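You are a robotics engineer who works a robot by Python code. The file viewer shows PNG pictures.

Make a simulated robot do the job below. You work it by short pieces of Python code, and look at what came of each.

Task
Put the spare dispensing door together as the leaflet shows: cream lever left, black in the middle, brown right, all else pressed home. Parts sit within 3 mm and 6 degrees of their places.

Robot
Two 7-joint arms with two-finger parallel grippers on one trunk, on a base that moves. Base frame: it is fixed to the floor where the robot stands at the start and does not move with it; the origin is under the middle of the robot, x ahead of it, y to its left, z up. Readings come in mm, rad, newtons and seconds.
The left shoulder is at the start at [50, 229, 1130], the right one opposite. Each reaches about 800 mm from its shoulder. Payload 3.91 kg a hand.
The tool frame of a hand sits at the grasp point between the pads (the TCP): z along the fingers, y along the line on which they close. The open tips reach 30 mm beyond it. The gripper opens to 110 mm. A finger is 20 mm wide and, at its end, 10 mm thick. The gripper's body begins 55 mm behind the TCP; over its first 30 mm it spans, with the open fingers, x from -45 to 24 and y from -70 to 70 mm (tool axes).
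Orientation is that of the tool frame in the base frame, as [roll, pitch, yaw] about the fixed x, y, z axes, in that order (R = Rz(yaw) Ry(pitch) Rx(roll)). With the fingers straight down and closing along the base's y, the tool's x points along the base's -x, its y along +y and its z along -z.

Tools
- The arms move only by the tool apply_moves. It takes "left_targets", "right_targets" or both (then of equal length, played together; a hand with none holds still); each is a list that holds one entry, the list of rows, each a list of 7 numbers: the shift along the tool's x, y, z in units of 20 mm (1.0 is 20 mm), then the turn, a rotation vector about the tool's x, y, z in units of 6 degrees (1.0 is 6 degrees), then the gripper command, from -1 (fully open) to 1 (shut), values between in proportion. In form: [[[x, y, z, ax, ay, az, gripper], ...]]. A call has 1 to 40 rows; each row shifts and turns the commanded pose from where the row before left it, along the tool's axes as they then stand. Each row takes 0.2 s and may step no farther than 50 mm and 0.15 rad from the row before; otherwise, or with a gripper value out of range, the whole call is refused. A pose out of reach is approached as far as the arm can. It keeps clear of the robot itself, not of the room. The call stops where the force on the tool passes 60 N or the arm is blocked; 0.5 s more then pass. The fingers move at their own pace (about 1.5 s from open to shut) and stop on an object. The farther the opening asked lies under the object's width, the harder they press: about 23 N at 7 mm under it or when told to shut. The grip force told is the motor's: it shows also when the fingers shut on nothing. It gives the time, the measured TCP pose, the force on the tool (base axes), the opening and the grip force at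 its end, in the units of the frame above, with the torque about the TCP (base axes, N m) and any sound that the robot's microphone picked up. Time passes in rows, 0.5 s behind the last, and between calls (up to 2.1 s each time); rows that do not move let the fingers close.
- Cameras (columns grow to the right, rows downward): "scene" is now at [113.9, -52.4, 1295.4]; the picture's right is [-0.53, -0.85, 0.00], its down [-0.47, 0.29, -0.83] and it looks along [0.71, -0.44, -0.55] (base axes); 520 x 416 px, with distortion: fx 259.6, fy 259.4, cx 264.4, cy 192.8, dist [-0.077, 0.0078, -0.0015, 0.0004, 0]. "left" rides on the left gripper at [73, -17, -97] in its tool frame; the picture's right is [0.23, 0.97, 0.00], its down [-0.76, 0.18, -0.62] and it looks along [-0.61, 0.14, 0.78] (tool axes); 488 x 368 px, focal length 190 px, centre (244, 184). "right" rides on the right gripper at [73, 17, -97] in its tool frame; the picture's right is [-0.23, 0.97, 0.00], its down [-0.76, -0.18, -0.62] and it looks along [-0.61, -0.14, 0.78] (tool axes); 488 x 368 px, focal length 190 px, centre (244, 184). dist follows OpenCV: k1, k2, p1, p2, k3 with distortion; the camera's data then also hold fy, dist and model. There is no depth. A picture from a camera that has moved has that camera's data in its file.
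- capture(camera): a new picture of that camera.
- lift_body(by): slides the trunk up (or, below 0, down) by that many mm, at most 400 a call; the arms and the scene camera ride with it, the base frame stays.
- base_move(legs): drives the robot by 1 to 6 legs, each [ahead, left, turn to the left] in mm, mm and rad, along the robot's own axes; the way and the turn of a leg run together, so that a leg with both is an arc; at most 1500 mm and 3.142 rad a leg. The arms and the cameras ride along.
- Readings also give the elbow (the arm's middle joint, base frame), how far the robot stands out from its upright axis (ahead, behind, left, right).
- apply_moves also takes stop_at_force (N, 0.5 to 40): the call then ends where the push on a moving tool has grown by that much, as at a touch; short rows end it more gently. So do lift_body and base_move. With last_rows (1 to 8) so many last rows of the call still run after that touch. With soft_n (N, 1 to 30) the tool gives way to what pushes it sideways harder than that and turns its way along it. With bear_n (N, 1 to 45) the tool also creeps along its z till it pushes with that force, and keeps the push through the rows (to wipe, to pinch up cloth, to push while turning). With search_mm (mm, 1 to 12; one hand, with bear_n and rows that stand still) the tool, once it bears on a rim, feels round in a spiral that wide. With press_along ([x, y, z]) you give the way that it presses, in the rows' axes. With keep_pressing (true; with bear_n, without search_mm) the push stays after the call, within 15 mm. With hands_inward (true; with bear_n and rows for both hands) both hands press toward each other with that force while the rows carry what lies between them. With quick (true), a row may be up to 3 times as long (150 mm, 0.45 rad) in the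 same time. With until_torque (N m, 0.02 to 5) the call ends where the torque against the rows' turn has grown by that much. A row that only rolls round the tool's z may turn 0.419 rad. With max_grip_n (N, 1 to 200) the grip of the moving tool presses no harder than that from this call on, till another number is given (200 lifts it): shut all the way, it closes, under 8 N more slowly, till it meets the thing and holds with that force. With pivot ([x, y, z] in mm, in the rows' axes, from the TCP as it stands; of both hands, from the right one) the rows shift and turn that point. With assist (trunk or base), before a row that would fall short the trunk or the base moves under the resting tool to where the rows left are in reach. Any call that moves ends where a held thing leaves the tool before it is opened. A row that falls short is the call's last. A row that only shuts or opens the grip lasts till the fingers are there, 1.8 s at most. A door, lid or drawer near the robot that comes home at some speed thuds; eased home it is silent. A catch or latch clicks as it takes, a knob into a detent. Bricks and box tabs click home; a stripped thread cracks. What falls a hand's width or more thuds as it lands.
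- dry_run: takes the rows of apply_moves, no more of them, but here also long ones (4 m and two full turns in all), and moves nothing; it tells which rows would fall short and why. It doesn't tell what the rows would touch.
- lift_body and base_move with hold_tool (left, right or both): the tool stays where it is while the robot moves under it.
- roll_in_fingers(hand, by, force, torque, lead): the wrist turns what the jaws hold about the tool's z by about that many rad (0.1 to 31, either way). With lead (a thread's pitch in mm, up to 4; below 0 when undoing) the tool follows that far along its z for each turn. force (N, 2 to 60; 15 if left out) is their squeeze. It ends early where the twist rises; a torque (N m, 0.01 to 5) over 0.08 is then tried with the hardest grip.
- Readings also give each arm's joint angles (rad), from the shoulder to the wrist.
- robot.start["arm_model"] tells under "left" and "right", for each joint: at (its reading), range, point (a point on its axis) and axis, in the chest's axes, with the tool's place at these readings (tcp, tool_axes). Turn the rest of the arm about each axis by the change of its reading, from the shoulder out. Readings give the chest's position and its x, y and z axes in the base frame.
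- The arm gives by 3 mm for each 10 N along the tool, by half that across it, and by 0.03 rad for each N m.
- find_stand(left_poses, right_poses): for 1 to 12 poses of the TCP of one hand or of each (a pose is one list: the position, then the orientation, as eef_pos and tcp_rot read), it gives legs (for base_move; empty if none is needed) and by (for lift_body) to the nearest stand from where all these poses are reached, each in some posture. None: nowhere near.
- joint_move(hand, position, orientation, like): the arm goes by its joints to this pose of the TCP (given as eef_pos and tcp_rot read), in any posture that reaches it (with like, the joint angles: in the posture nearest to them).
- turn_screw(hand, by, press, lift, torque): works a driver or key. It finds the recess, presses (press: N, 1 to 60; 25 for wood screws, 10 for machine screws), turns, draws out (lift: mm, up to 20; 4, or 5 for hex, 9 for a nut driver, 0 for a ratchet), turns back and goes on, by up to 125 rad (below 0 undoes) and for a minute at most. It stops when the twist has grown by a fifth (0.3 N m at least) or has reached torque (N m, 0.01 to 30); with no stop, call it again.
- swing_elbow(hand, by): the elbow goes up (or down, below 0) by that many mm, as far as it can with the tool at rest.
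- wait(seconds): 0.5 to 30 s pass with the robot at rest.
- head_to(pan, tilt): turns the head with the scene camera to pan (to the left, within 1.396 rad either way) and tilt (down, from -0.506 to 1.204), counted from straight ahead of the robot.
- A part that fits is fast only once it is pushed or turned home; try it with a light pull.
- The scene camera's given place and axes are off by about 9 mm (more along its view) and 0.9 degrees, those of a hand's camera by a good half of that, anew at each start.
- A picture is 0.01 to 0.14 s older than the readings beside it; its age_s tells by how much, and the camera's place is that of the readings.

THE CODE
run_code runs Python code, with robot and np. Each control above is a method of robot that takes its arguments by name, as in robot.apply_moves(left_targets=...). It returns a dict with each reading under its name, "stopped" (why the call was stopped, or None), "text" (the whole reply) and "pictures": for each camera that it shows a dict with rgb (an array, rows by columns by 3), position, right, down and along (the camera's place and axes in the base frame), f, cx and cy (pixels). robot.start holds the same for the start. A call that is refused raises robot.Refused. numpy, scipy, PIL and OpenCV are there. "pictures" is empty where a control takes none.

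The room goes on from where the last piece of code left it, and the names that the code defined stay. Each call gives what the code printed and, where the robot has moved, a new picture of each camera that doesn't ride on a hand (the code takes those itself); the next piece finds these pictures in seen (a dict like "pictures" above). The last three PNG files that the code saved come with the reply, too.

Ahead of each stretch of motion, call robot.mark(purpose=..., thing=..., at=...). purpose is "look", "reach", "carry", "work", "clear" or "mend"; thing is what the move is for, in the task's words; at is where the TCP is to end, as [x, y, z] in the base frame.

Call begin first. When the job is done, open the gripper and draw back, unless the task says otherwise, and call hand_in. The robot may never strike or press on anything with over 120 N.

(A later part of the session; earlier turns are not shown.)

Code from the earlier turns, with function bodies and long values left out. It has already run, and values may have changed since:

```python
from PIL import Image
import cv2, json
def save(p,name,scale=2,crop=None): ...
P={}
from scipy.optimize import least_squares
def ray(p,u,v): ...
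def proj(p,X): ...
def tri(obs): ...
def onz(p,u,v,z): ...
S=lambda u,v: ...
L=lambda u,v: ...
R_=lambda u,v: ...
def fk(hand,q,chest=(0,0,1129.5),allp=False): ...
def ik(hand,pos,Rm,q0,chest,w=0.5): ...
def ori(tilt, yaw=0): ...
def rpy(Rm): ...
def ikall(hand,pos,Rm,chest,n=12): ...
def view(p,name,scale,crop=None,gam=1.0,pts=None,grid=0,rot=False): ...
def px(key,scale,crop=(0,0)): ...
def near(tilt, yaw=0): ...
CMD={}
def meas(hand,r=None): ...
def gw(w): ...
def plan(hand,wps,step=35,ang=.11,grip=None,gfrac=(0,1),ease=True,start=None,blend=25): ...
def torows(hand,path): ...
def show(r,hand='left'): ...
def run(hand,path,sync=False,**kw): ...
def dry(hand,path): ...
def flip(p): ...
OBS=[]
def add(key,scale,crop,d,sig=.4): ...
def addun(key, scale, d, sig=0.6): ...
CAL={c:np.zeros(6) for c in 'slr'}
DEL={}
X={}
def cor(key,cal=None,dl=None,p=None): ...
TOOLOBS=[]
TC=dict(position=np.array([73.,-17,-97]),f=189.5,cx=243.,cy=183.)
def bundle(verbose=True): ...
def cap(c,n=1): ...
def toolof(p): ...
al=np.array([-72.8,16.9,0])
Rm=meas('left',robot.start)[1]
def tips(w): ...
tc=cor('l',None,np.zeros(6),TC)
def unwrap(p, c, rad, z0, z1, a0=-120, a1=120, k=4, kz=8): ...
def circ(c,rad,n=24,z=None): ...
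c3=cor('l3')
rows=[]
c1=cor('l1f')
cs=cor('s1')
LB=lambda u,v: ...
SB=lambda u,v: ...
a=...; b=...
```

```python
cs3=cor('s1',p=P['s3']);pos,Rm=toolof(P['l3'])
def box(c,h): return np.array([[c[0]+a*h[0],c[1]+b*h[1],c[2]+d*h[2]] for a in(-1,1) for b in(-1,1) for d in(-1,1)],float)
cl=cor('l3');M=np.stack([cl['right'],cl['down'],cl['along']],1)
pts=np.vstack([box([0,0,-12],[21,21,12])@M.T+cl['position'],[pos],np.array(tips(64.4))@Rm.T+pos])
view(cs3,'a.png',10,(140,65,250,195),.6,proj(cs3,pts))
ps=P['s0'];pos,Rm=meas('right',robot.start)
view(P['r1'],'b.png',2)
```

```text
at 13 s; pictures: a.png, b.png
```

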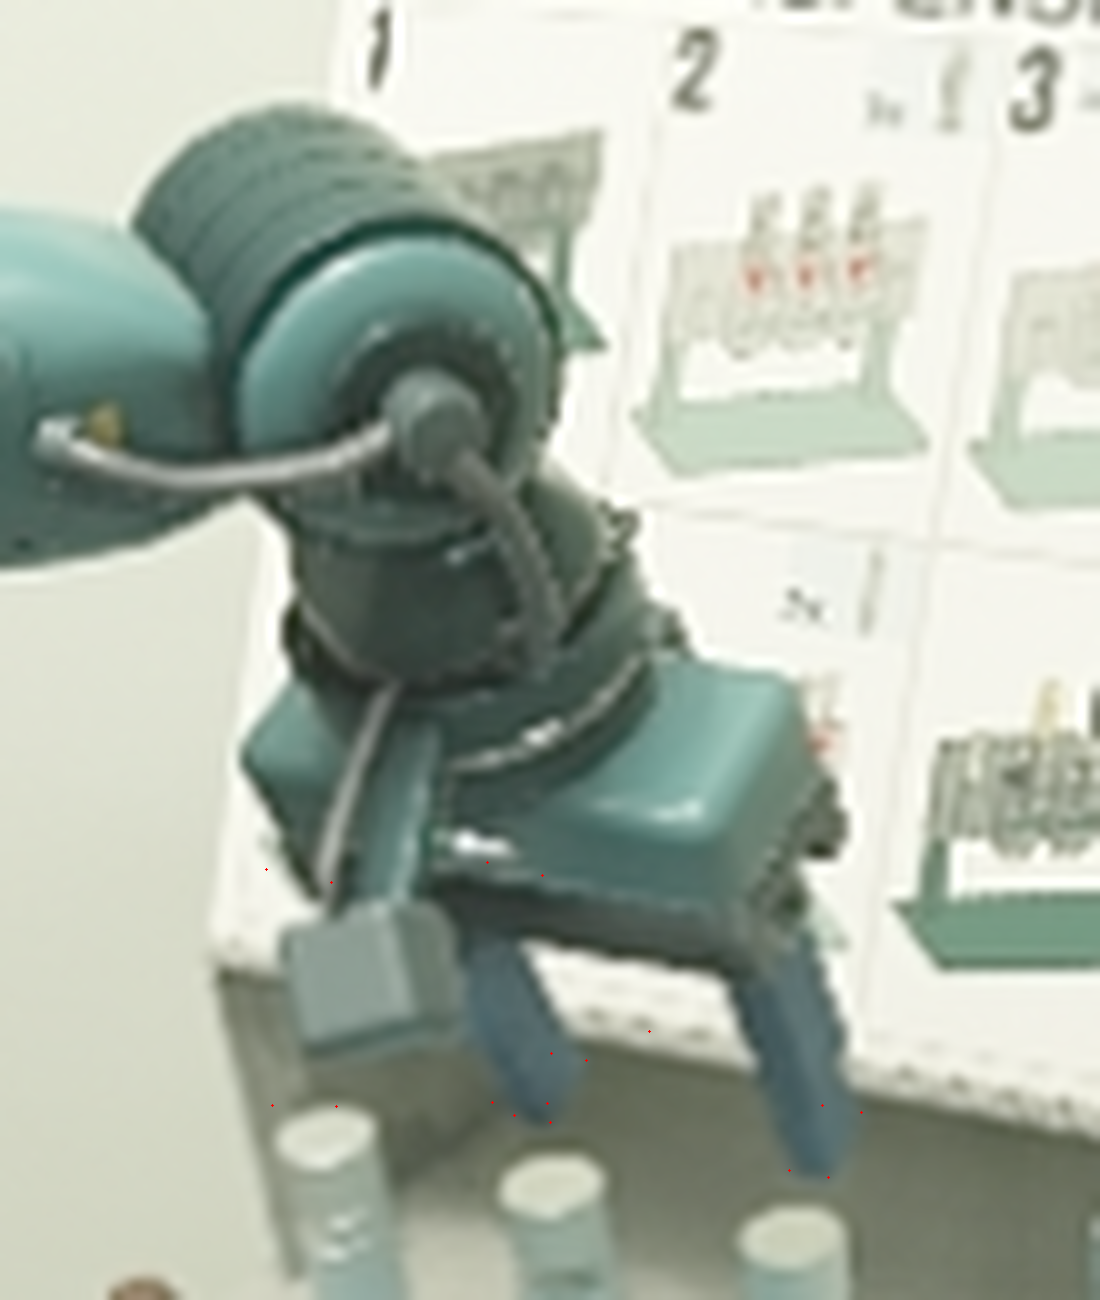

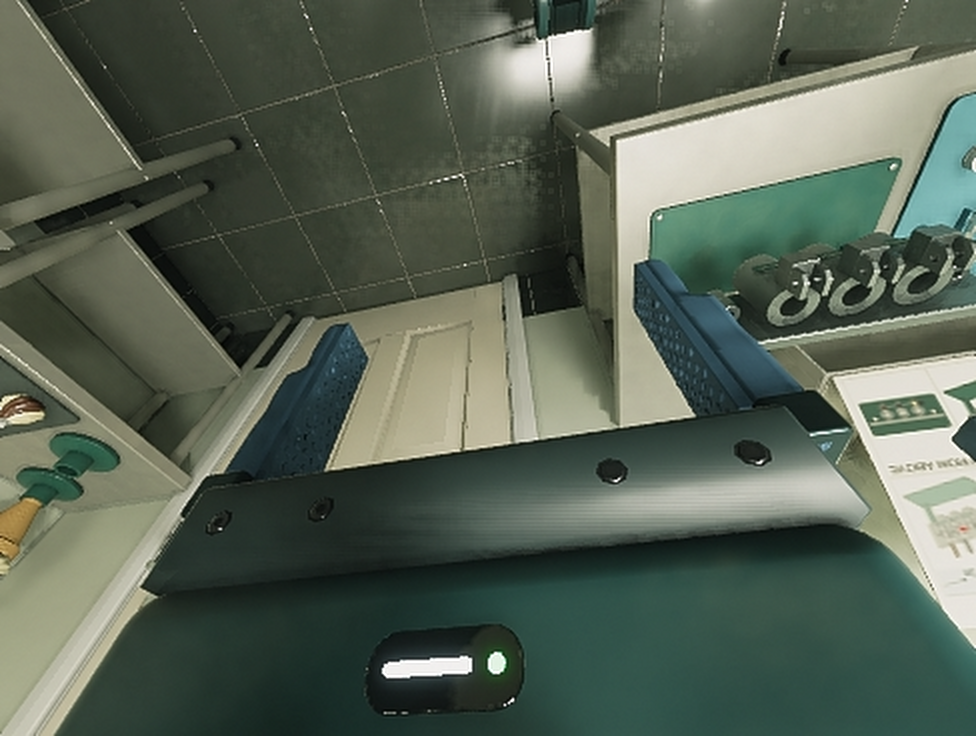

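```python
def tcp_for(G,Rm,d): return np.array(G,float)-d*Rm[:,2]
Rg=near(67,64);G=np.array([757.2,-350.9,920.5]);T=tcp_for(G,Rg,18)
robot.mark(purpose='reach',thing='first piston',at=T.tolist())
path=plan('left',[(T+[0,0,52],Rg),(T,Rg)],step=18,ang=.13,grip=gw(48),gfrac=(0,.6),blend=12)
dry('left',path)
r=run('left',path);print(r['left_joint angles'])
P['l4']=flip(cap('left',6));print(toolof(P['l4'])[0],T)
c=cor('l4')
view(c,'a.png',3,pts=proj(c,np.vstack([circ(X[n],12.5) for n in('pL','pM','pR')])))
view(c,'b.png',8,(180,150,310,290),.8,pts=proj(c,np.vstack([circ(X[n],12.5) for n in('pL','pM','pR')])),grid=10)
```

```text
14 rows: every row is in reach
t=15.7 left pos [ 754.1 -356.3  936.7] cmd [ 754.1 -357.2  937.1] rot err deg [-0.1  0.1  0. ] F [-0.3, 0.8, 0.0] M [-0.01, 0.03, -0.05] w 48.6 gf 0.1 stopped None
   | left joints allow a turn about the tool's z of: [1.571, -4.363]
[1.763, 0.62, -1.95, 1.319, -1.744, 1.447, -1.311]
[ 754.638 -357.288  937.041] [ 754.117 -357.221  937.069]
at 16 s; pictures: scene, a.png, b.png
```

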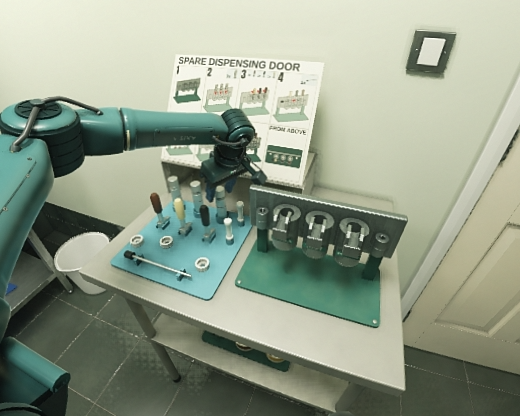

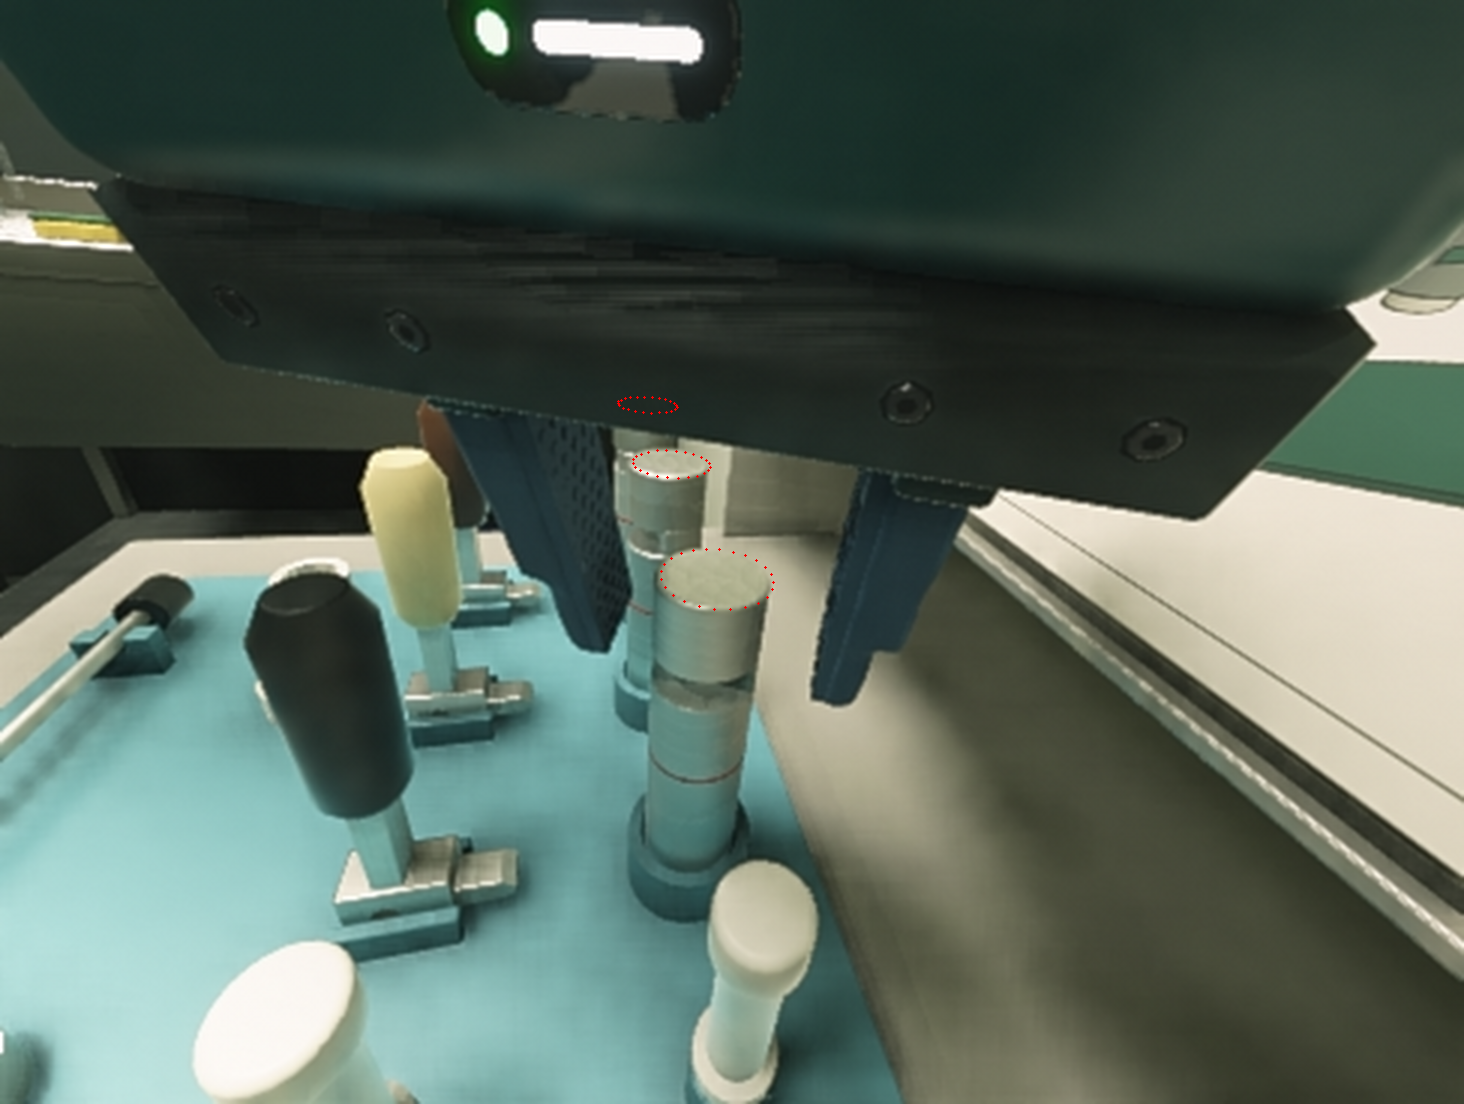

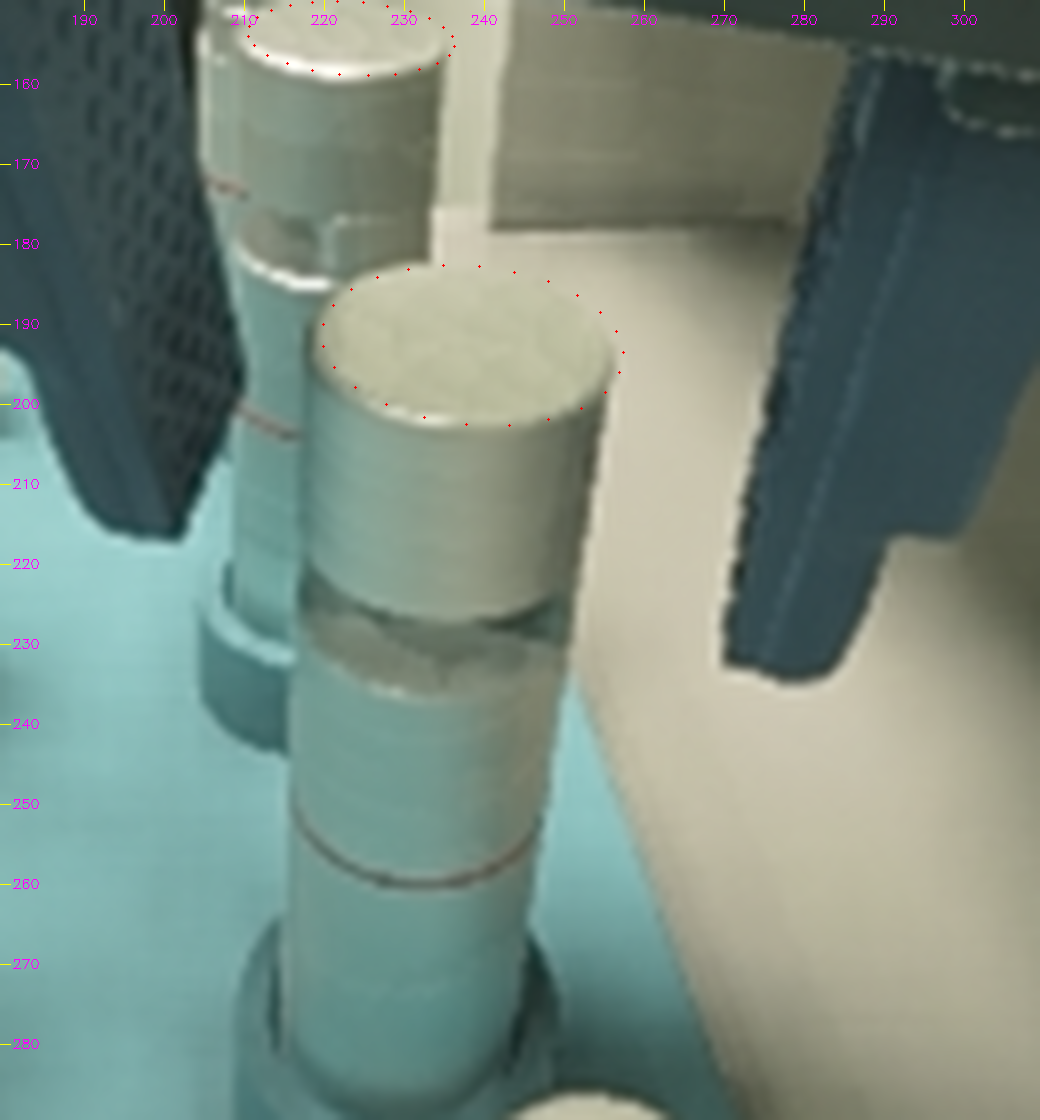

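```python
add('l4',8,(180,150),dict(pR=(463,345)),.3)
add('l4',3,(0,0),dict(pM=(668,463),black=(305,592),cream=(397,455),gB=(763,919),gF=(279,1012)),.6)
bundle(['pR','pM','gB','gF','black','bL','bM','bR'])
def rect(p,c,half,k=12,ax=((0,-1,0),(-1,0,0)),gam=1,step=5,interp=cv2.INTER_CUBIC):
    # picture of a plane through c; columns along ax[0], rows along ax[1]
    hx,hy=(half,half) if np.isscalar(half) else half
    a=np.arange(-hx,hx,1/k);b=np.arange(-hy,hy,1/k);A_,B_=np.meshgrid(a,b)
    Pn=np.array(c,float)+A_[...,None]*np.array(ax[0],float)+B_[...,None]*np.array(ax[1],float)
    uv=proj(p,Pn.reshape(-1,3)).reshape(*A_.shape,2).astype(np.float32)
    im=cv2.remap(p['rgb'],uv[...,0],uv[...,1],interp)
    im=np.ascontiguousarray((255*(im/255.)**gam).astype(np.uint8))
    for d in range(-int(hx//step)*step,int(hx)+1,step):
        x=int((d+hx)*k);cv2.line(im,(x,0),(x,7),(255,255,0),1);cv2.putText(im,str(d),(x-8,20),0,.4,(255,0,255),1)
    for d in range(-int(hy//step)*step,int(hy)+1,step):
        y=int((d+hy)*k);cv2.line(im,(0,y),(7,y),(255,255,0),1);cv2.putText(im,str(d),(9,y+4),0,.4,(255,0,255),1)
    cv2.drawMarker(im,(int(hx*k),int(hy*k)),(255,0,0),cv2.MARKER_CROSS,9,1)
    return im
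def axy(yaw):
    a=np.radians(yaw);return ((np.sin(a),-np.cos(a),0),(-np.cos(a),-np.sin(a),0))
c=cor('l4')
a=rect(c,[*X['pR'][:2],903],18,24,axy(62))
cv2.circle(a,(432,432),300,(255,0,0),1)
Image.fromarray(a).save('a.png')
Image.fromarray(np.vstack([unwrap(c,X[n],12.5,890,925,-40,180) for n in('pM','pR')]+[unwrap(cor('l3'),X[n],12.5,890,925,-40,180) for n in('pM','pR')])).save('b.png')
```

```text
s [ 6.7 -2.7 -9. ] [ 0.08  0.08 -0.53] sd [2.1 2.3 1.5] [0.21 0.19 0.15]
l [ 3.2 -1.2  5.7] [ 0.07  0.04 -0.41] sd [0.4 0.4 0.5] [0.14 0.12 0.11]
r [ 0.5  1.9 -7.4] [-0.23  0.12 -0.19] sd [2.5 2.8 3.7] [0.27 0.23 0.26]
bL [ 644.9 -552.6  996.9] [1.1 0.9 1.8] [('l1f', 0.0), ('s1', 0.1)]
bM [ 644.5 -613.3  996.9] [1.1 0.8 1.8] [('l1f', 0.0), ('s1', 0.1)]
bR [ 644.6 -673.3  996.9] [1.1 0.7 1.8] [('l1f', 0.1), ('s1', 0.2)]
black [ 678.8 -351.1  931.5] [0.6 0.5 0.7] [('l3', 0.1), ('l1f', 0.9), ('s1', 0.3), ('l4', 0.2)]
gB [ 756.2 -406.5  898.4] [0.7 0.5 0.9] [('l3', 0.4), ('s1', 0.4), ('s0', 0.5), ('l0f', 0.5), ('l4', 0.6)]
gF [ 686.7 -405.7  898.4] [0.7 0.6 0.9] [('l1f', 0.4), ('s1', 0.2), ('s0', 0.2), ('l0f', 0.5), ('right', 0.2), ('l4', 0.1)]
pM [ 756.9 -281.3  930.3] [0.7 0.7 0.7] [('l3', 0.1), ('l1f', 0.3), ('s1', 0.1), ('s0', 0.5), ('l4', 0.1)]
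pR [ 756.8 -351.1  930.1] [0.6 0.6 0.7] [('l3', 0.2), ('s1', 0.0), ('s0', 0.1), ('l4', 0.1)]
at 16 s; pictures: a.png, b.png
```

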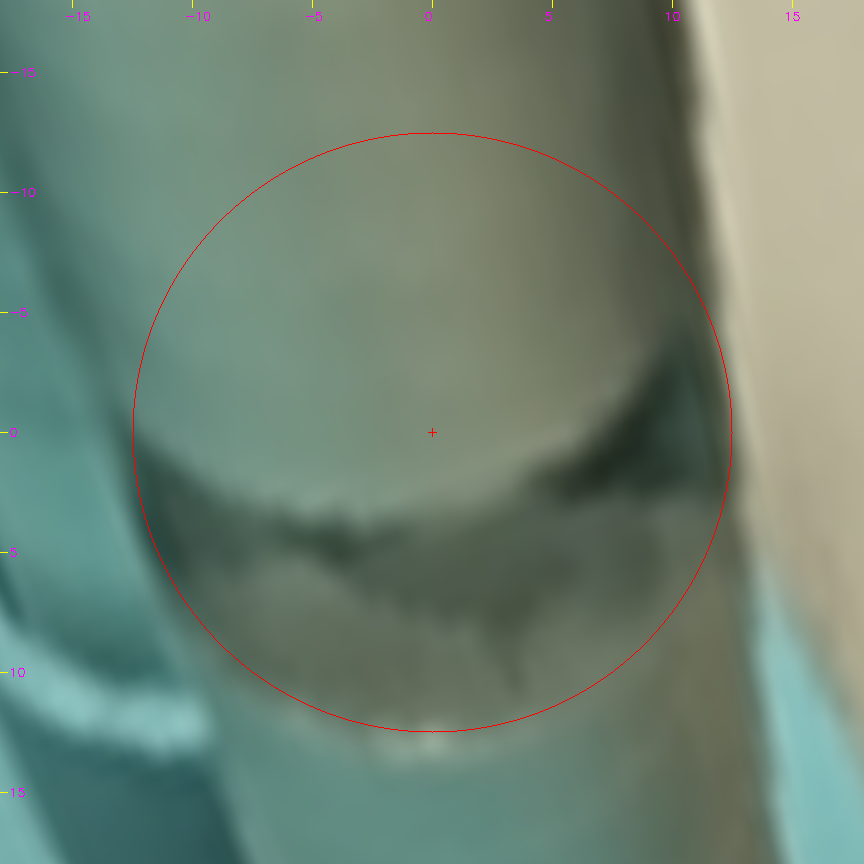

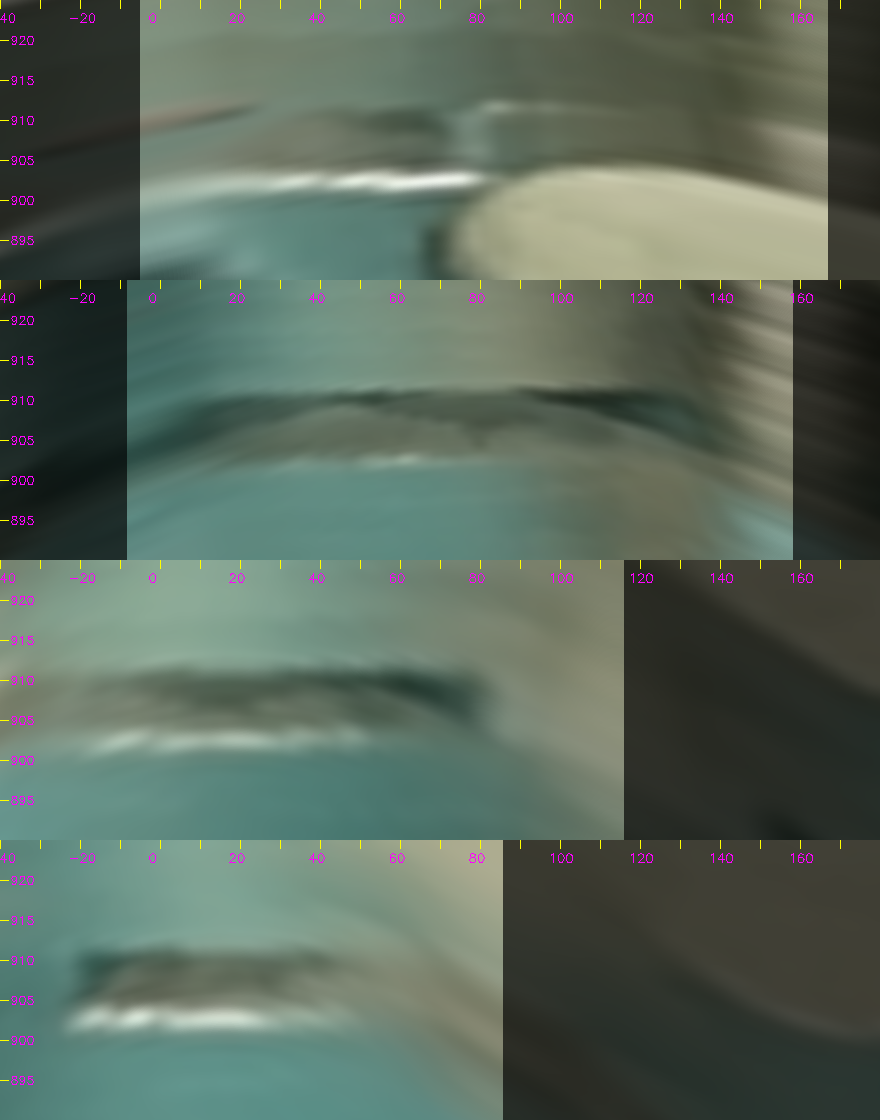

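```python
def grip(hand,g,n=1,**kw):
    p,Rm=CMD[hand];return run(hand,[(p,Rm,g)]*n,**kw)
r=grip('left',1.)
Rp=near(67,3.5)
def W(G,Rm,d=18): return (tcp_for(G,Rm,d),Rm)
robot.mark(purpose='carry',thing='first piston',at=tcp_for([644.6,-673.3,1030],Rp,18).tolist())
if 20<r['left_gripper_width']<27:
    path=plan('left',[W([757.2,-350.9,985],Rg),W([735,-385,1095],near(67,50)),W([675,-510,1145],near(67,22)),W([646,-650,1146],near(67,5)),W([644.6,-673.3,1128],Rp)],step=32,ang=.12)
    r=run('left',path);print(r['left_joint angles'])
    P['l5']=flip(cap('left',6));P['s5']=cap('scene',4);P['r5']=cap('right',4)
    c=cor('l5');print(toolof(P['l5'])[0],CMD['left'][0])
    view(c,'a.png',3,None,.8,pts=proj(c,np.vstack([circ(X[n],13) for n in('bL','bM','bR')])))
    view(cor('s5'),'b.png',6,(240,80,430,270),.8)
```

```text
t=16.5 left pos [ 753.9 -356.2  936.9] cmd [ 754.1 -357.2  937.1] rot err deg [-0.1  0.1  0. ] F [-0.6, 0.2, -0.3] M [0.01, 0.01, -0.02] w 25.9 gf 22.9 stopped None
   | left joints allow a turn about the tool's z of: [1.571, -4.363]
t=20.6 left pos [ 637.7 -674.2 1146.1] cmd [ 637.6 -673.7 1144.6] rot err deg [0.1 0.1 0.2] F [0.2, -0.7, -3.6] M [0.01, 0.03, -0.01] w 25.8 gf 22.6 stopped None
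   | left joints allow a turn about the tool's z of: [1.222, -5.236]
[2.101, 0.175, -1.606, 1.511, -1.447, 1.593, -1.747]
[ 639.196 -673.035 1145.556] [ 637.58  -673.729 1144.569]
at 21 s; pictures: scene, a.png, b.png
```

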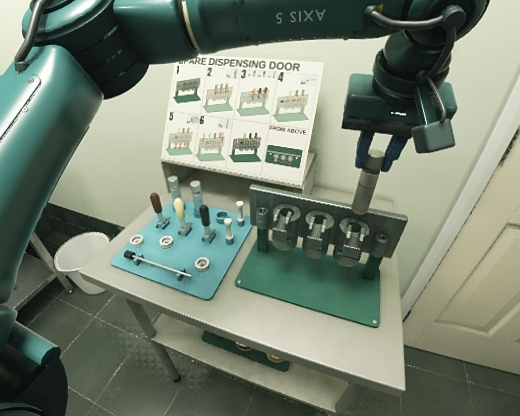

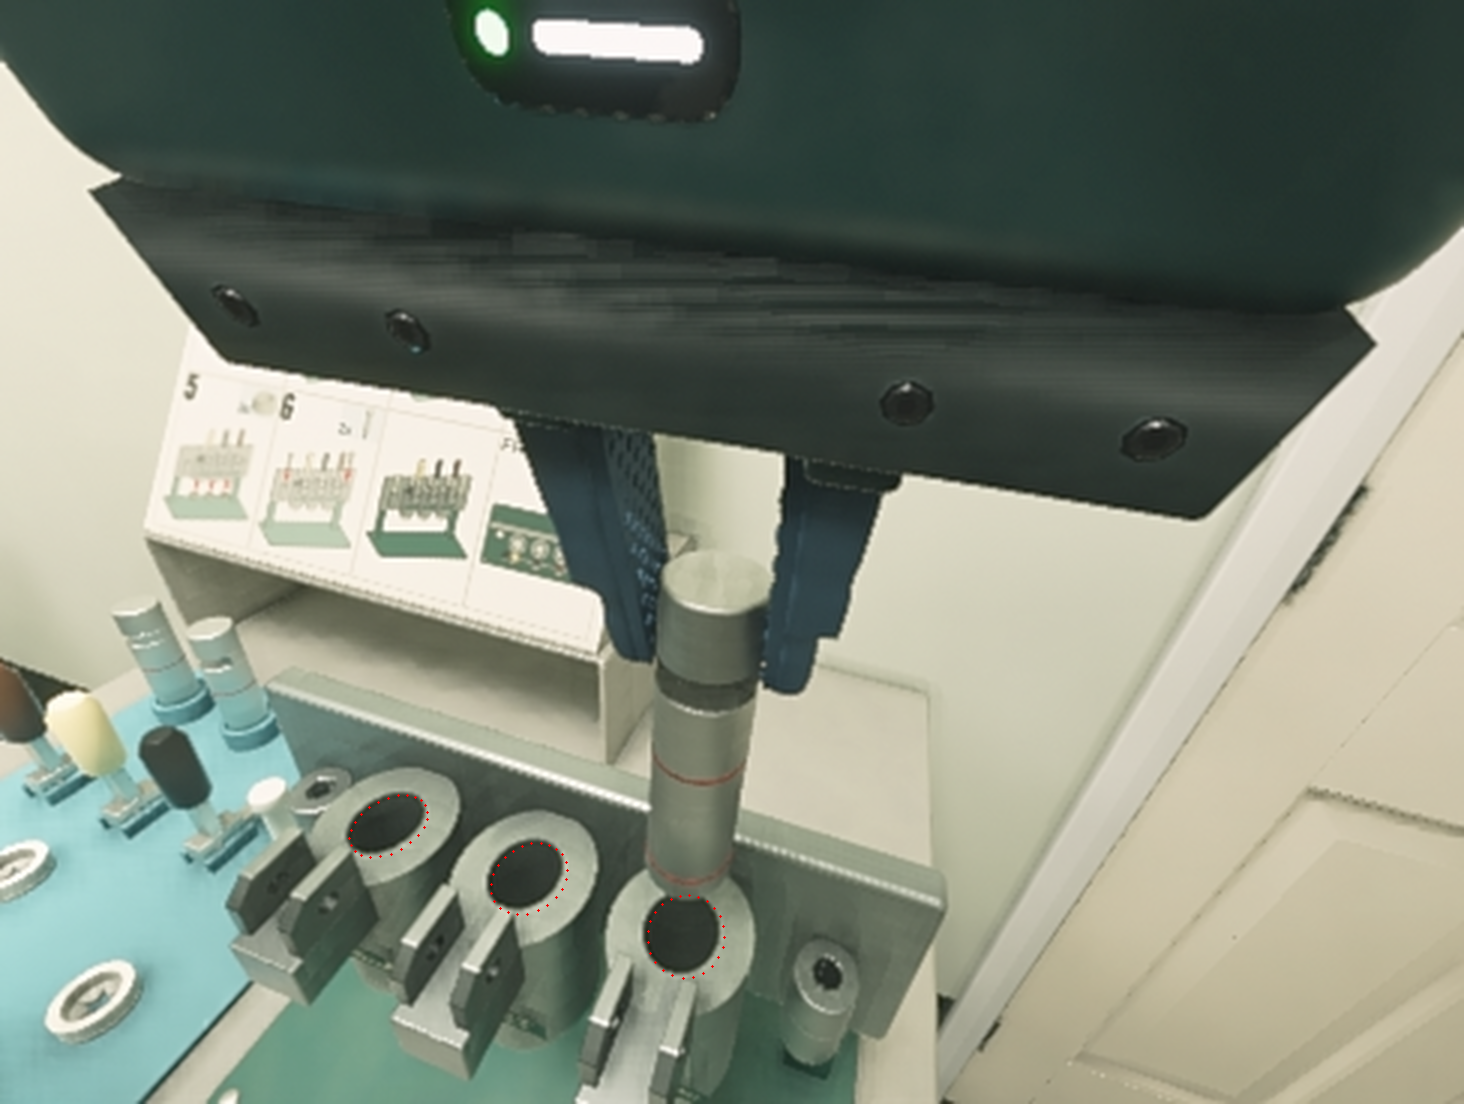

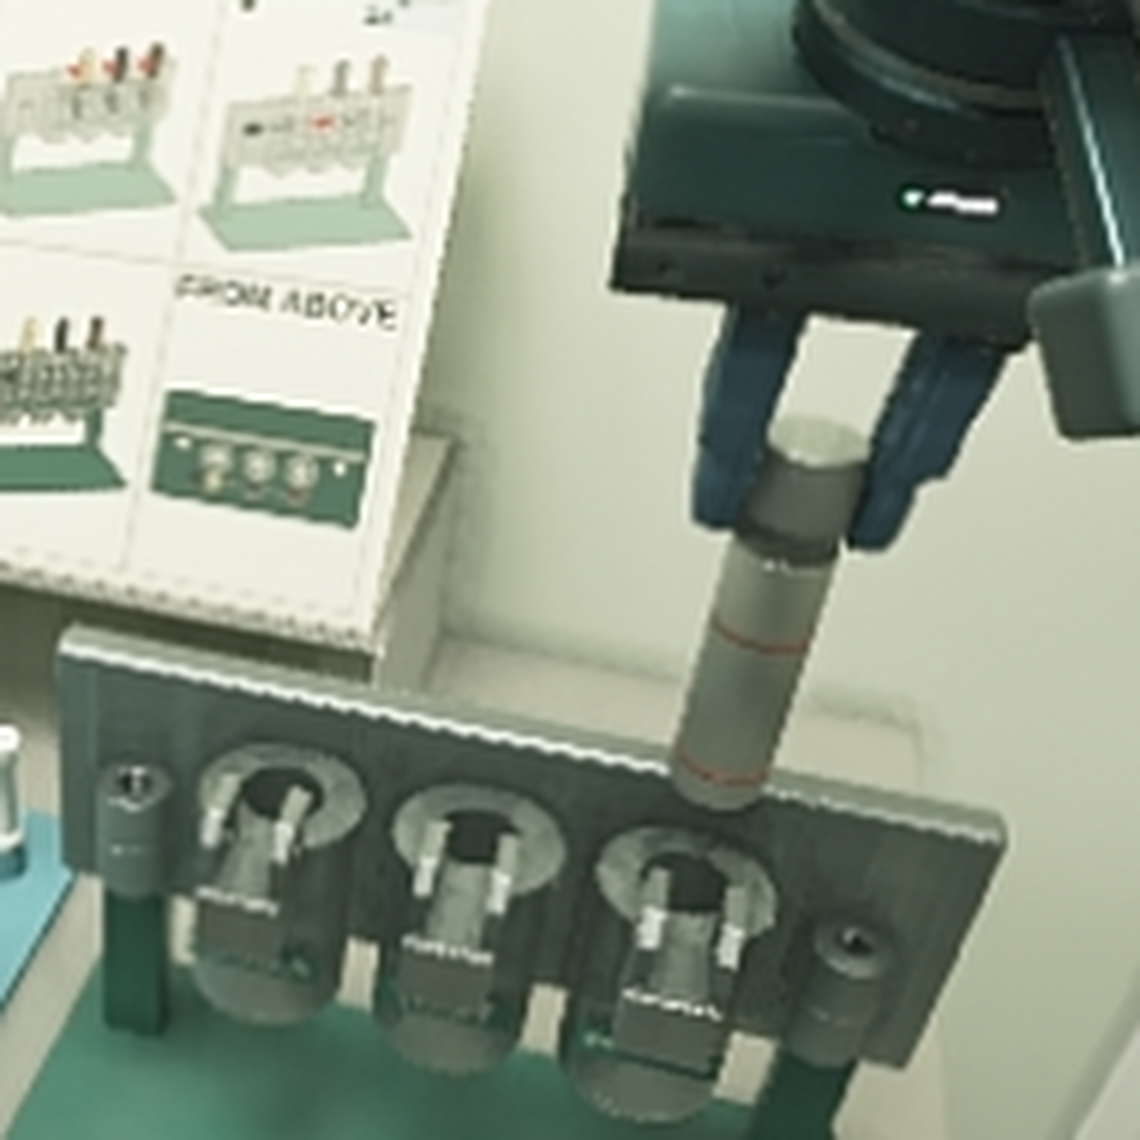

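```python
def edgefit(p,c,rad,z=None,sign=1,arc=(0,360),w=2.0,fixr=False,n=72,chan=None):
    # fit a level circle: sign=1 dark inside / bright outside
    c=np.array(c,float);z=c[2] if z is None else z
    g=p['rgb'].astype(np.float32).mean(2) if chan is None else chan
    for it in range(3):
        a=np.radians(np.linspace(arc[0],arc[1],n,endpoint=False));rr=np.arange(rad-w,rad+w,.1)
        Pn=np.stack([c[0]-rr[None]*np.cos(a)[:,None],c[1]-rr[None]*np.sin(a)[:,None],np.full((n,len(rr)),z)],-1)
        uv=proj(p,Pn.reshape(-1,3)).reshape(n,len(rr),2).astype(np.float32)
        s=cv2.remap(g,uv[...,0],uv[...,1],cv2.INTER_CUBIC);d=sign*np.gradient(s,axis=1);d=np.clip(d,0,None)**3
        wt=d.sum(1);re=(d*rr).sum(1)/(wt+1e-9);E=np.stack([c[0]-re*np.cos(a),c[1]-re*np.sin(a)],1)
        ok=wt>.05*np.median(wt)
        sol=least_squares(lambda x:np.linalg.norm(E[ok]-x[:2],axis=1)-(rad if fixr else x[2]),[c[0],c[1],rad],loss='soft_l1',f_scale=.2)
        c[:2]=sol.x[:2];rad=rad if fixr else sol.x[2]
    return np.r_[c[:2],z],rad,np.std(sol.fun)
def addfit(key,name,rad,**kw):
    p=cor(key);cc,rr,e=edgefit(p,X[name],rad,**kw);u,v=proj(p,cc)[0]
    OBS[:]=[o for o in OBS if not(o[0]==key and o[1]==name)];OBS.append((key,name,u,v,.25));print(key,name,cc.round(1),round(rr,2),round(e,2))
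for k in('l5','l1f'):
    for n in('bL','bM','bR'): addfit(k,n,12.8,w=3)
view(cor('l5'),'a.png',7,(60,245,300,368),.7,grid=10)
view(cor('l5'),'b.png',8,(195,175,285,335),.9,grid=10)
P['r5']=flip(P['r5']);view(P['r5'],'c.png',8,(0,185,180,300),.7,grid=10)
```

```text
l5 bL [ 645.7 -550.4  996.9] 13.03 0.16
l5 bM [ 645.6 -610.9  996.9] 13.0 0.11
l5 bR [ 645.3 -671.2  996.9] 13.05 0.1
l1f bL [ 644.9 -552.6  996.9] 12.65 0.23
l1f bM [ 644.7 -613.   996.9] 12.68 0.19
l1f bR [ 644.5 -673.2  996.9] 12.63 0.21
at 21 s; pictures: a.png, b.png, c.png
```

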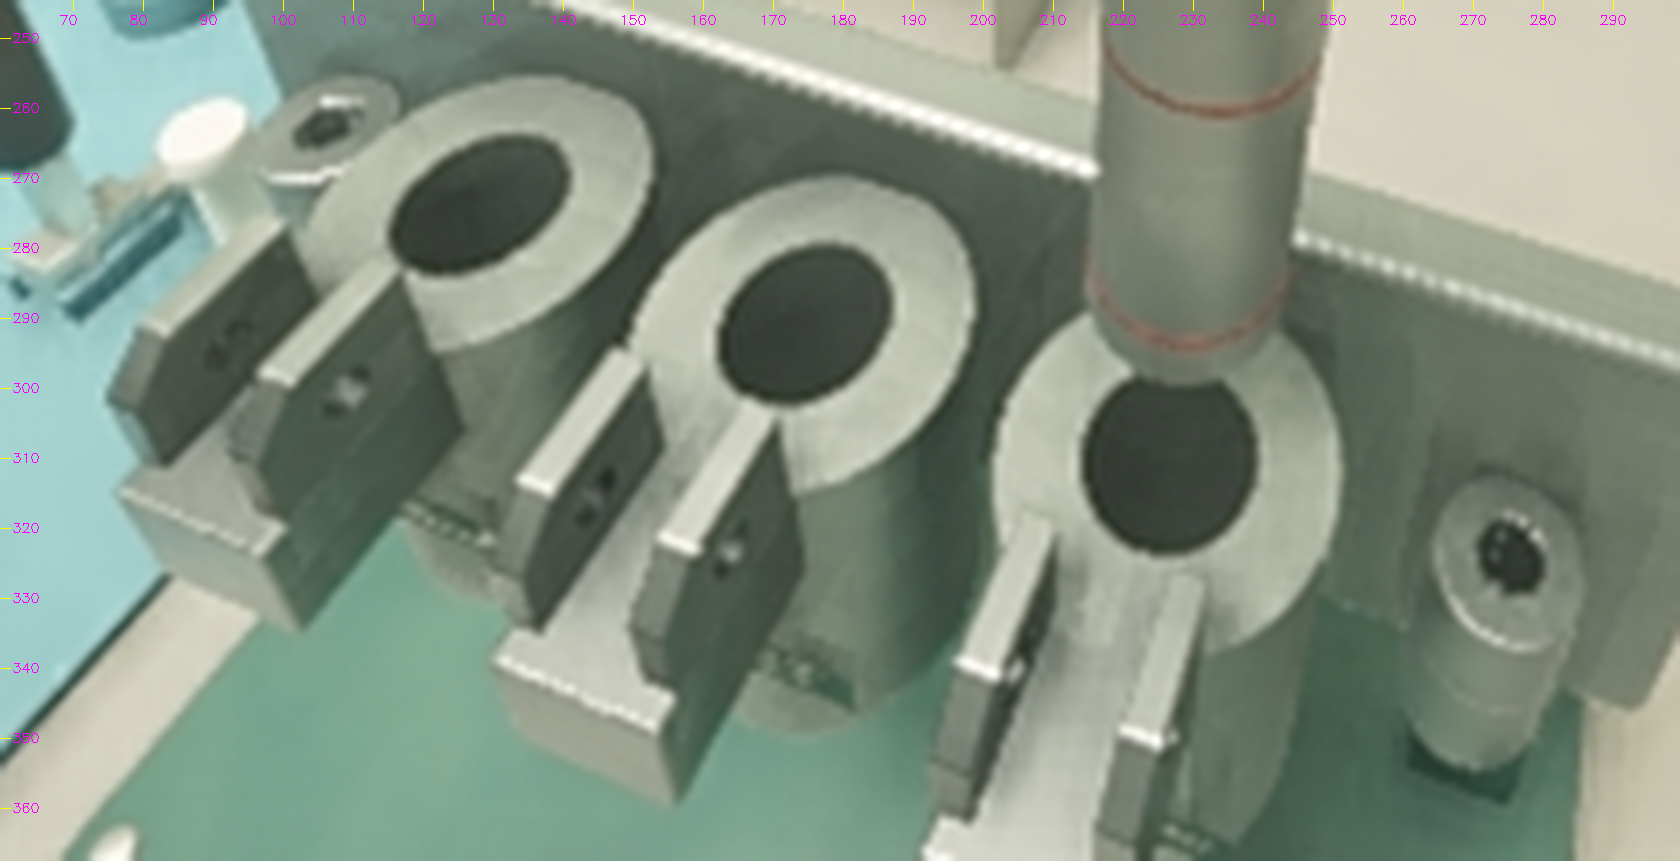

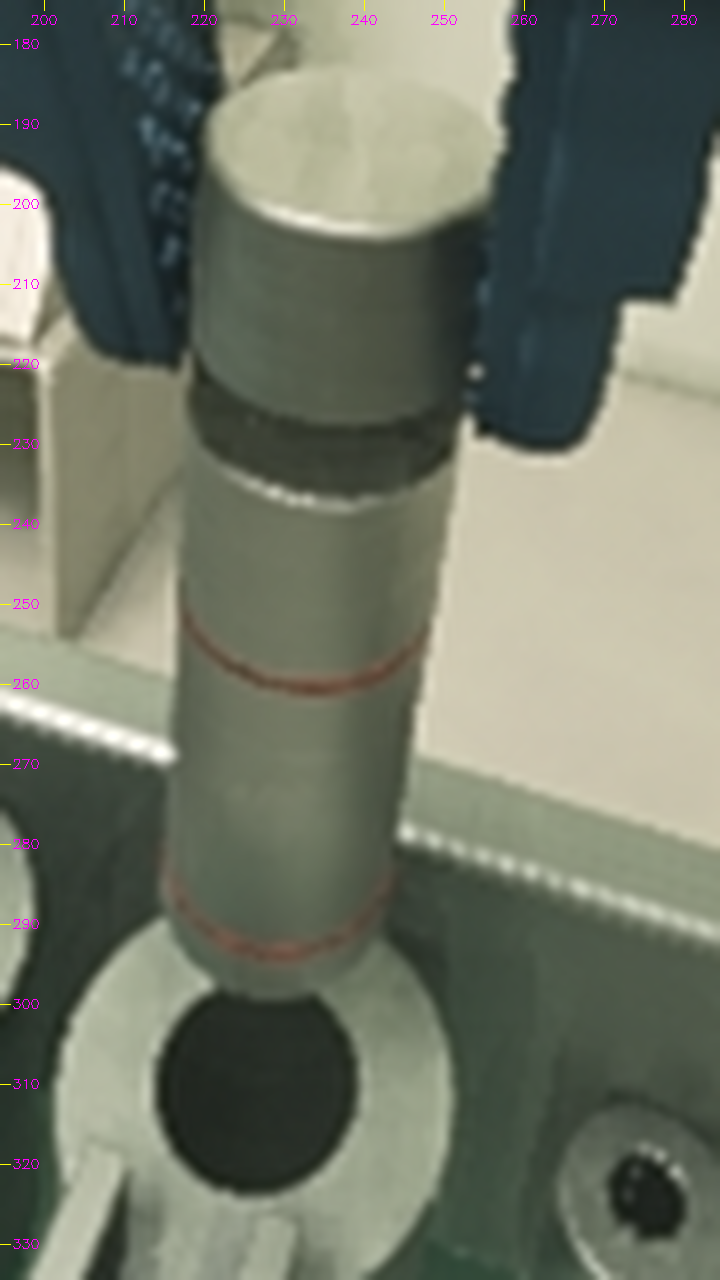

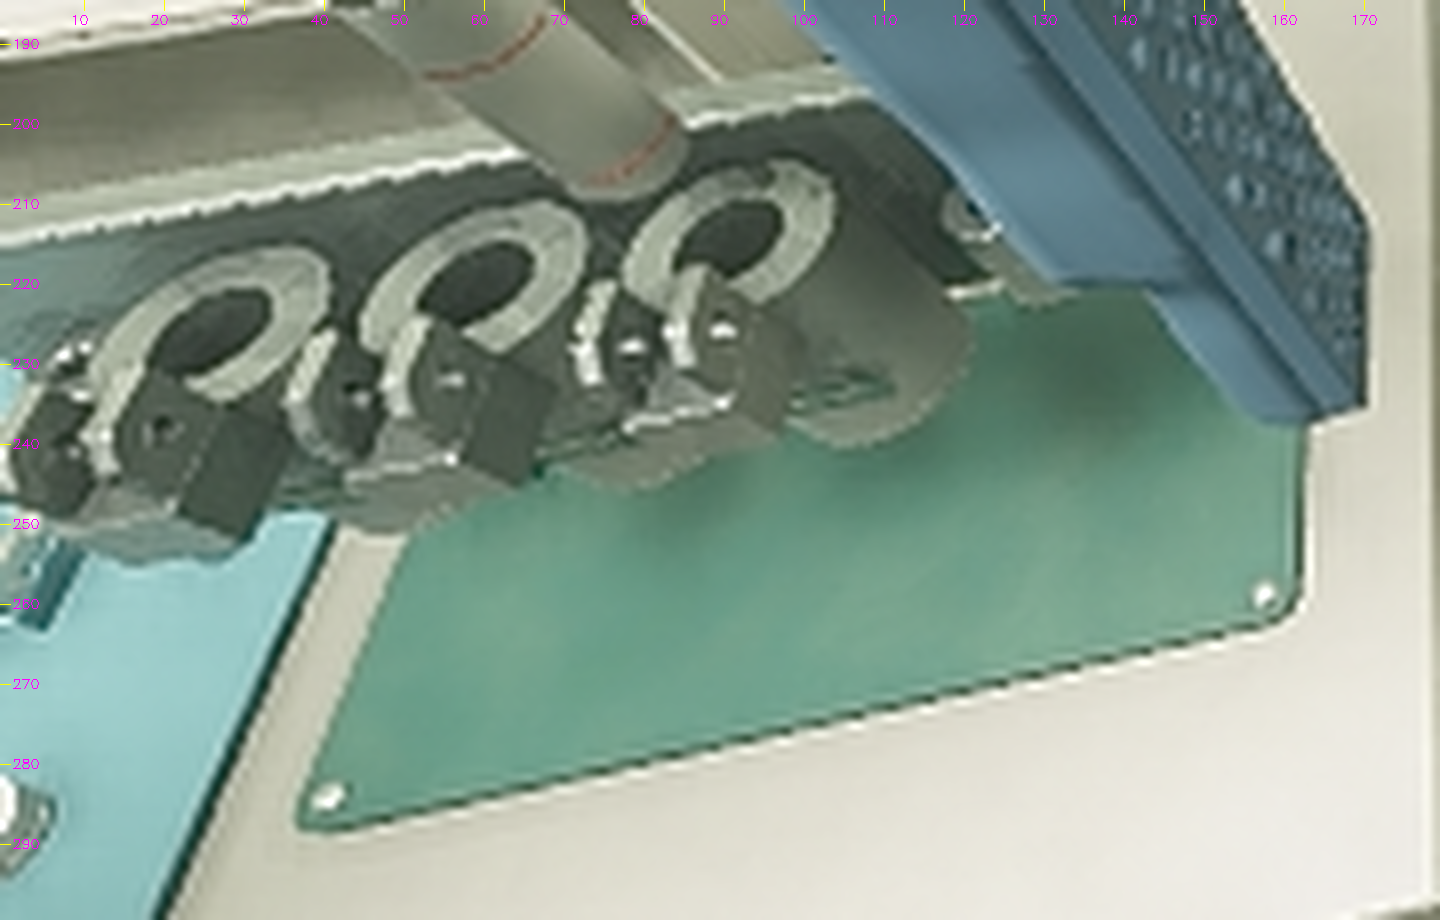

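```python
add('l5',7,(60,245),dict(eL2=(346,392),eM2=(731,549),eL1=(228,345),eM1=(596,497),hL=(323,126),hR=(1511,557),fLl=(116,491),fLr=(262,552),fMl=(494,657),fMr=(656,727)),.5)
add('l5',3,(0,0),dict(pL=(134,605),pM=(210,627),black=(160,735),gF=(267,795),cR=(90,995),shBL=(143,529),shBR=(600,643),legR=(611,764)),.6)
OBS[:]=[o for o in OBS if o[0]!='right']
add('r5',8,(0,185),dict(eL2=(161,430),eM2=(452,382),eR2=(720,333),sL=(329,797),sR=(1265,595),bL=(222,335),bM=(478,282),bR=(728,233)),.5)
P['r0f']=flip(P['right']);addun('r0f',2,dict(tFR=(233,345),cR=(485,359),cM=(557,361),cL=(598,343),sL=(432,362),gF=(482,423)),.7)
add('l1f',10,(160,205),dict(fLl=(152,490),fLr=(280,524),fMl=(472,580),fMr=(609,607)),.6)
DEL.pop('right',None);CAL['r']=np.zeros(6)
bundle(['bL','bM','bR','eL2','eM2','hL','hR','fLl','fLr','fMl','fMr','pL','pM'])
c=cor('l5');print(DEL['l5'])
for n in('bL','bM','bR'): print(edgefit(c,X[n],12.9))
# piston rings: heights from the earlier picture
def red(p):
    a=p['rgb'].astype(np.float32);return a[...,0]-a[...,1]
def ringfit(p,c,rad,zs,arc):
    best=[];g=red(p);a=np.radians(np.arange(arc[0],arc[1],3))
    def sc(x,y,z):
        uv=proj(p,np.stack([x-rad*np.cos(a),y-rad*np.sin(a),np.full(len(a),z)],1)).astype(np.float32)
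        return cv2.remap(g,uv[None,:,0].copy(),uv[None,:,1].copy(),cv2.INTER_CUBIC).mean()
    return sc
sc=ringfit(cor('l4'),X['pR'],12.5,0,(20,130));zz=np.arange(870,890,.1);zr=zz[np.argmax([sc(*X['pR'][:2],z) for z in zz])];print('upper ring below top',X['pR'][2]-zr)
top=toolof(c)[0]+18*toolof(c)[1][:,2]+[0,0,9.6]
Gtop=CMD['left'][0]+18*CMD['left'][1][:,2]+[0,0,9.6];print('commanded top',Gtop)
print('top fit',edgefit(c,Gtop,12.3,sign=-1,arc=(-70,70),w=2.5,fixr=True),edgefit(cor('l4'),X['pR'],12.3,sign=-1,arc=(0,140),w=2.5,fixr=True))
from scipy.optimize import minimize
sc=ringfit(c,Gtop,12.5,0,(-65,80))
for dz in(X['pR'][2]-zr,98,100,102):
    g=[(sc(x,y,Gtop[2]-dz),x,y) for x in np.arange(638,652,.2) for y in np.arange(-678,-668,.2)];print(dz,np.round(max(g),1))
sr=ringfit(cor('r5'),Gtop,12.5,0,(-20,110))
for dz in(X['pR'][2]-zr,98,100,102):
    g=[(sr(x,y,Gtop[2]-dz),x,y) for x in np.arange(638,652,.2) for y in np.arange(-680,-666,.2)];print('r',dz,np.round(max(g),1))
```

```text
s [ 6.2 -4.4 -9. ] [-0.04  0.09 -0.56] sd [2.  2.1 1.4] [0.2  0.18 0.14]
l [ 3.3 -1.4  5.7] [-0.01  0.01 -0.41] sd [0.3 0.4 0.5] [0.14 0.11 0.1 ]
r [-1.   0.2 -5. ] [ 0.44 -0.09 -0.31] sd [2.1 2.1 2. ] [0.22 0.18 0.18]
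bL [ 644.3 -552.7  998.2] [0.8 0.8 1.2] [('s1', 0.2), ('l5', 0.0), ('l1f', 0.1), ('r5', 1.0)]
bM [ 644.2 -612.7  998.3] [0.8 0.6 1.2] [('s1', 0.1), ('l5', 0.1), ('l1f', 0.1), ('r5', 0.5)]
bR [ 643.9 -672.6  998.3] [0.8 0.6 1.2] [('s1', 0.3), ('l5', 0.1), ('l1f', 0.1), ('r5', 1.1)]
eL2 [ 609.5 -567.  1011.6] [1.4 2.7 3.6] [('l5', 0.1), ('r5', 0.1)]
eM2 [ 611.  -624.4 1007.2] [1.1 1.4 2.7] [('l5', 0.1), ('r5', 0.3)]
fLl [ 595.  -540.8  998. ] [1.1 2.8 3.9] [('l5', 0.2), ('l1f', 0.7)]
fLr [ 595.1 -565.4  998.9] [1.2 2.6 4.3] [('l5', 0.1), ('l1f', 0.4)]
fMl [ 595.2 -600.6  997.4] [1.4 2.3 5.2] [('l5', 0.0), ('l1f', 0.2)]
fMr [ 594.4 -625.5 1001.6] [1.7 2.1 6.2] [('l5', 0.1), ('l1f', 0.5)]
hL [ 656.9 -501.   978.2] [0.9 1.  1.3] [('l1f', 0.3), ('s1', 0.5), ('s0', 0.4), ('l5', 0.4)]
hR [ 656.6 -724.4  978.1] [1.  0.7 1.4] [('l1f', 0.1), ('s1', 0.3), ('l5', 0.2)]
pL [ 757.1 -210.6  930.3] [0.9 1.  0.7] [('l3', 0.1), ('l1f', 0.6), ('s1', 0.1), ('s0', 0.2), ('l5', 0.1)]
pM [ 757.  -281.   930.3] [0.7 0.7 0.7] [('l3', 0.1), ('l1f', 0.4), ('s1', 0.2), ('s0', 0.5), ('l4', 0.1), ('l5', 0.4)]
[ 0.054 -0.731 -0.276 -0.001  0.002 -0.001]
(array([ 644.341, -552.694,  998.165]), np.float64(12.89419158090113), np.float64(0.1630628046328883))
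(array([ 644.18 , -612.663,  998.272]), np.float64(12.872930096273468), np.float64(0.11042515278453062))
(array([ 643.909, -672.479,  998.284]), np.float64(12.925871071132974), np.float64(0.09430238006716998))
upper ring below top 50.98043560854205
commanded top [ 644.6 -673.3 1137.6]
top fit (array([ 646.083, -673.21 , 1137.6  ]), 12.3, np.float64(0.27143938843526993)) (array([ 756.953, -350.504,  930.18 ]), 12.3, np.float64(0.25367288035244046))
50.98043560854205 [  14.9  645.6 -672.8]
98 [  12.7  648.2 -671.4]
100 [  12.7  649.2 -671.2]
102 [  12.7  650.4 -670.8]
r 50.98043560854205 [   9.   646.6 -671. ]
r 98 [   9.3  651.2 -667.6]
r 100 [   8.3  651.8 -666.2]
r 102 [   1.8  651.8 -666.2]
at 21 s; pictures: none, as the robot has not moved
```

```python
robot.mark(purpose='work',thing='first piston into the right bore',at=tcp_for([643.2,-673.3,1020],Rp,18).tolist())
path=plan('left',[W([643.2,-673.3,1108],Rp),W([643.2,-673.3,1017],Rp)],step=6,ease=False,blend=0)
r=run('left',path,stop_at_force=18)
p,Rm=meas('left');print('G',p+18*Rm[:,2])
P['l6']=flip(cap('left',4));c=cor('l6')
view(c,'a.png',4,(60,130,400,368),.8)
```

```text
t=25.4 left pos [ 636.5 -673.9 1038.2] cmd [ 636.2 -673.7 1033.6] rot err deg [ 0.1 -0.2  0.2] F [-0.4, 1.6, 7.5] M [0.04, -0.02, -0.03] w 25.8 gf 23.0 stopped None
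   | left joints allow a turn about the tool's z of: [1.396, -4.538]
G [ 643.576 -673.414 1021.656]
at 25 s; pictures: scene, a.png
```

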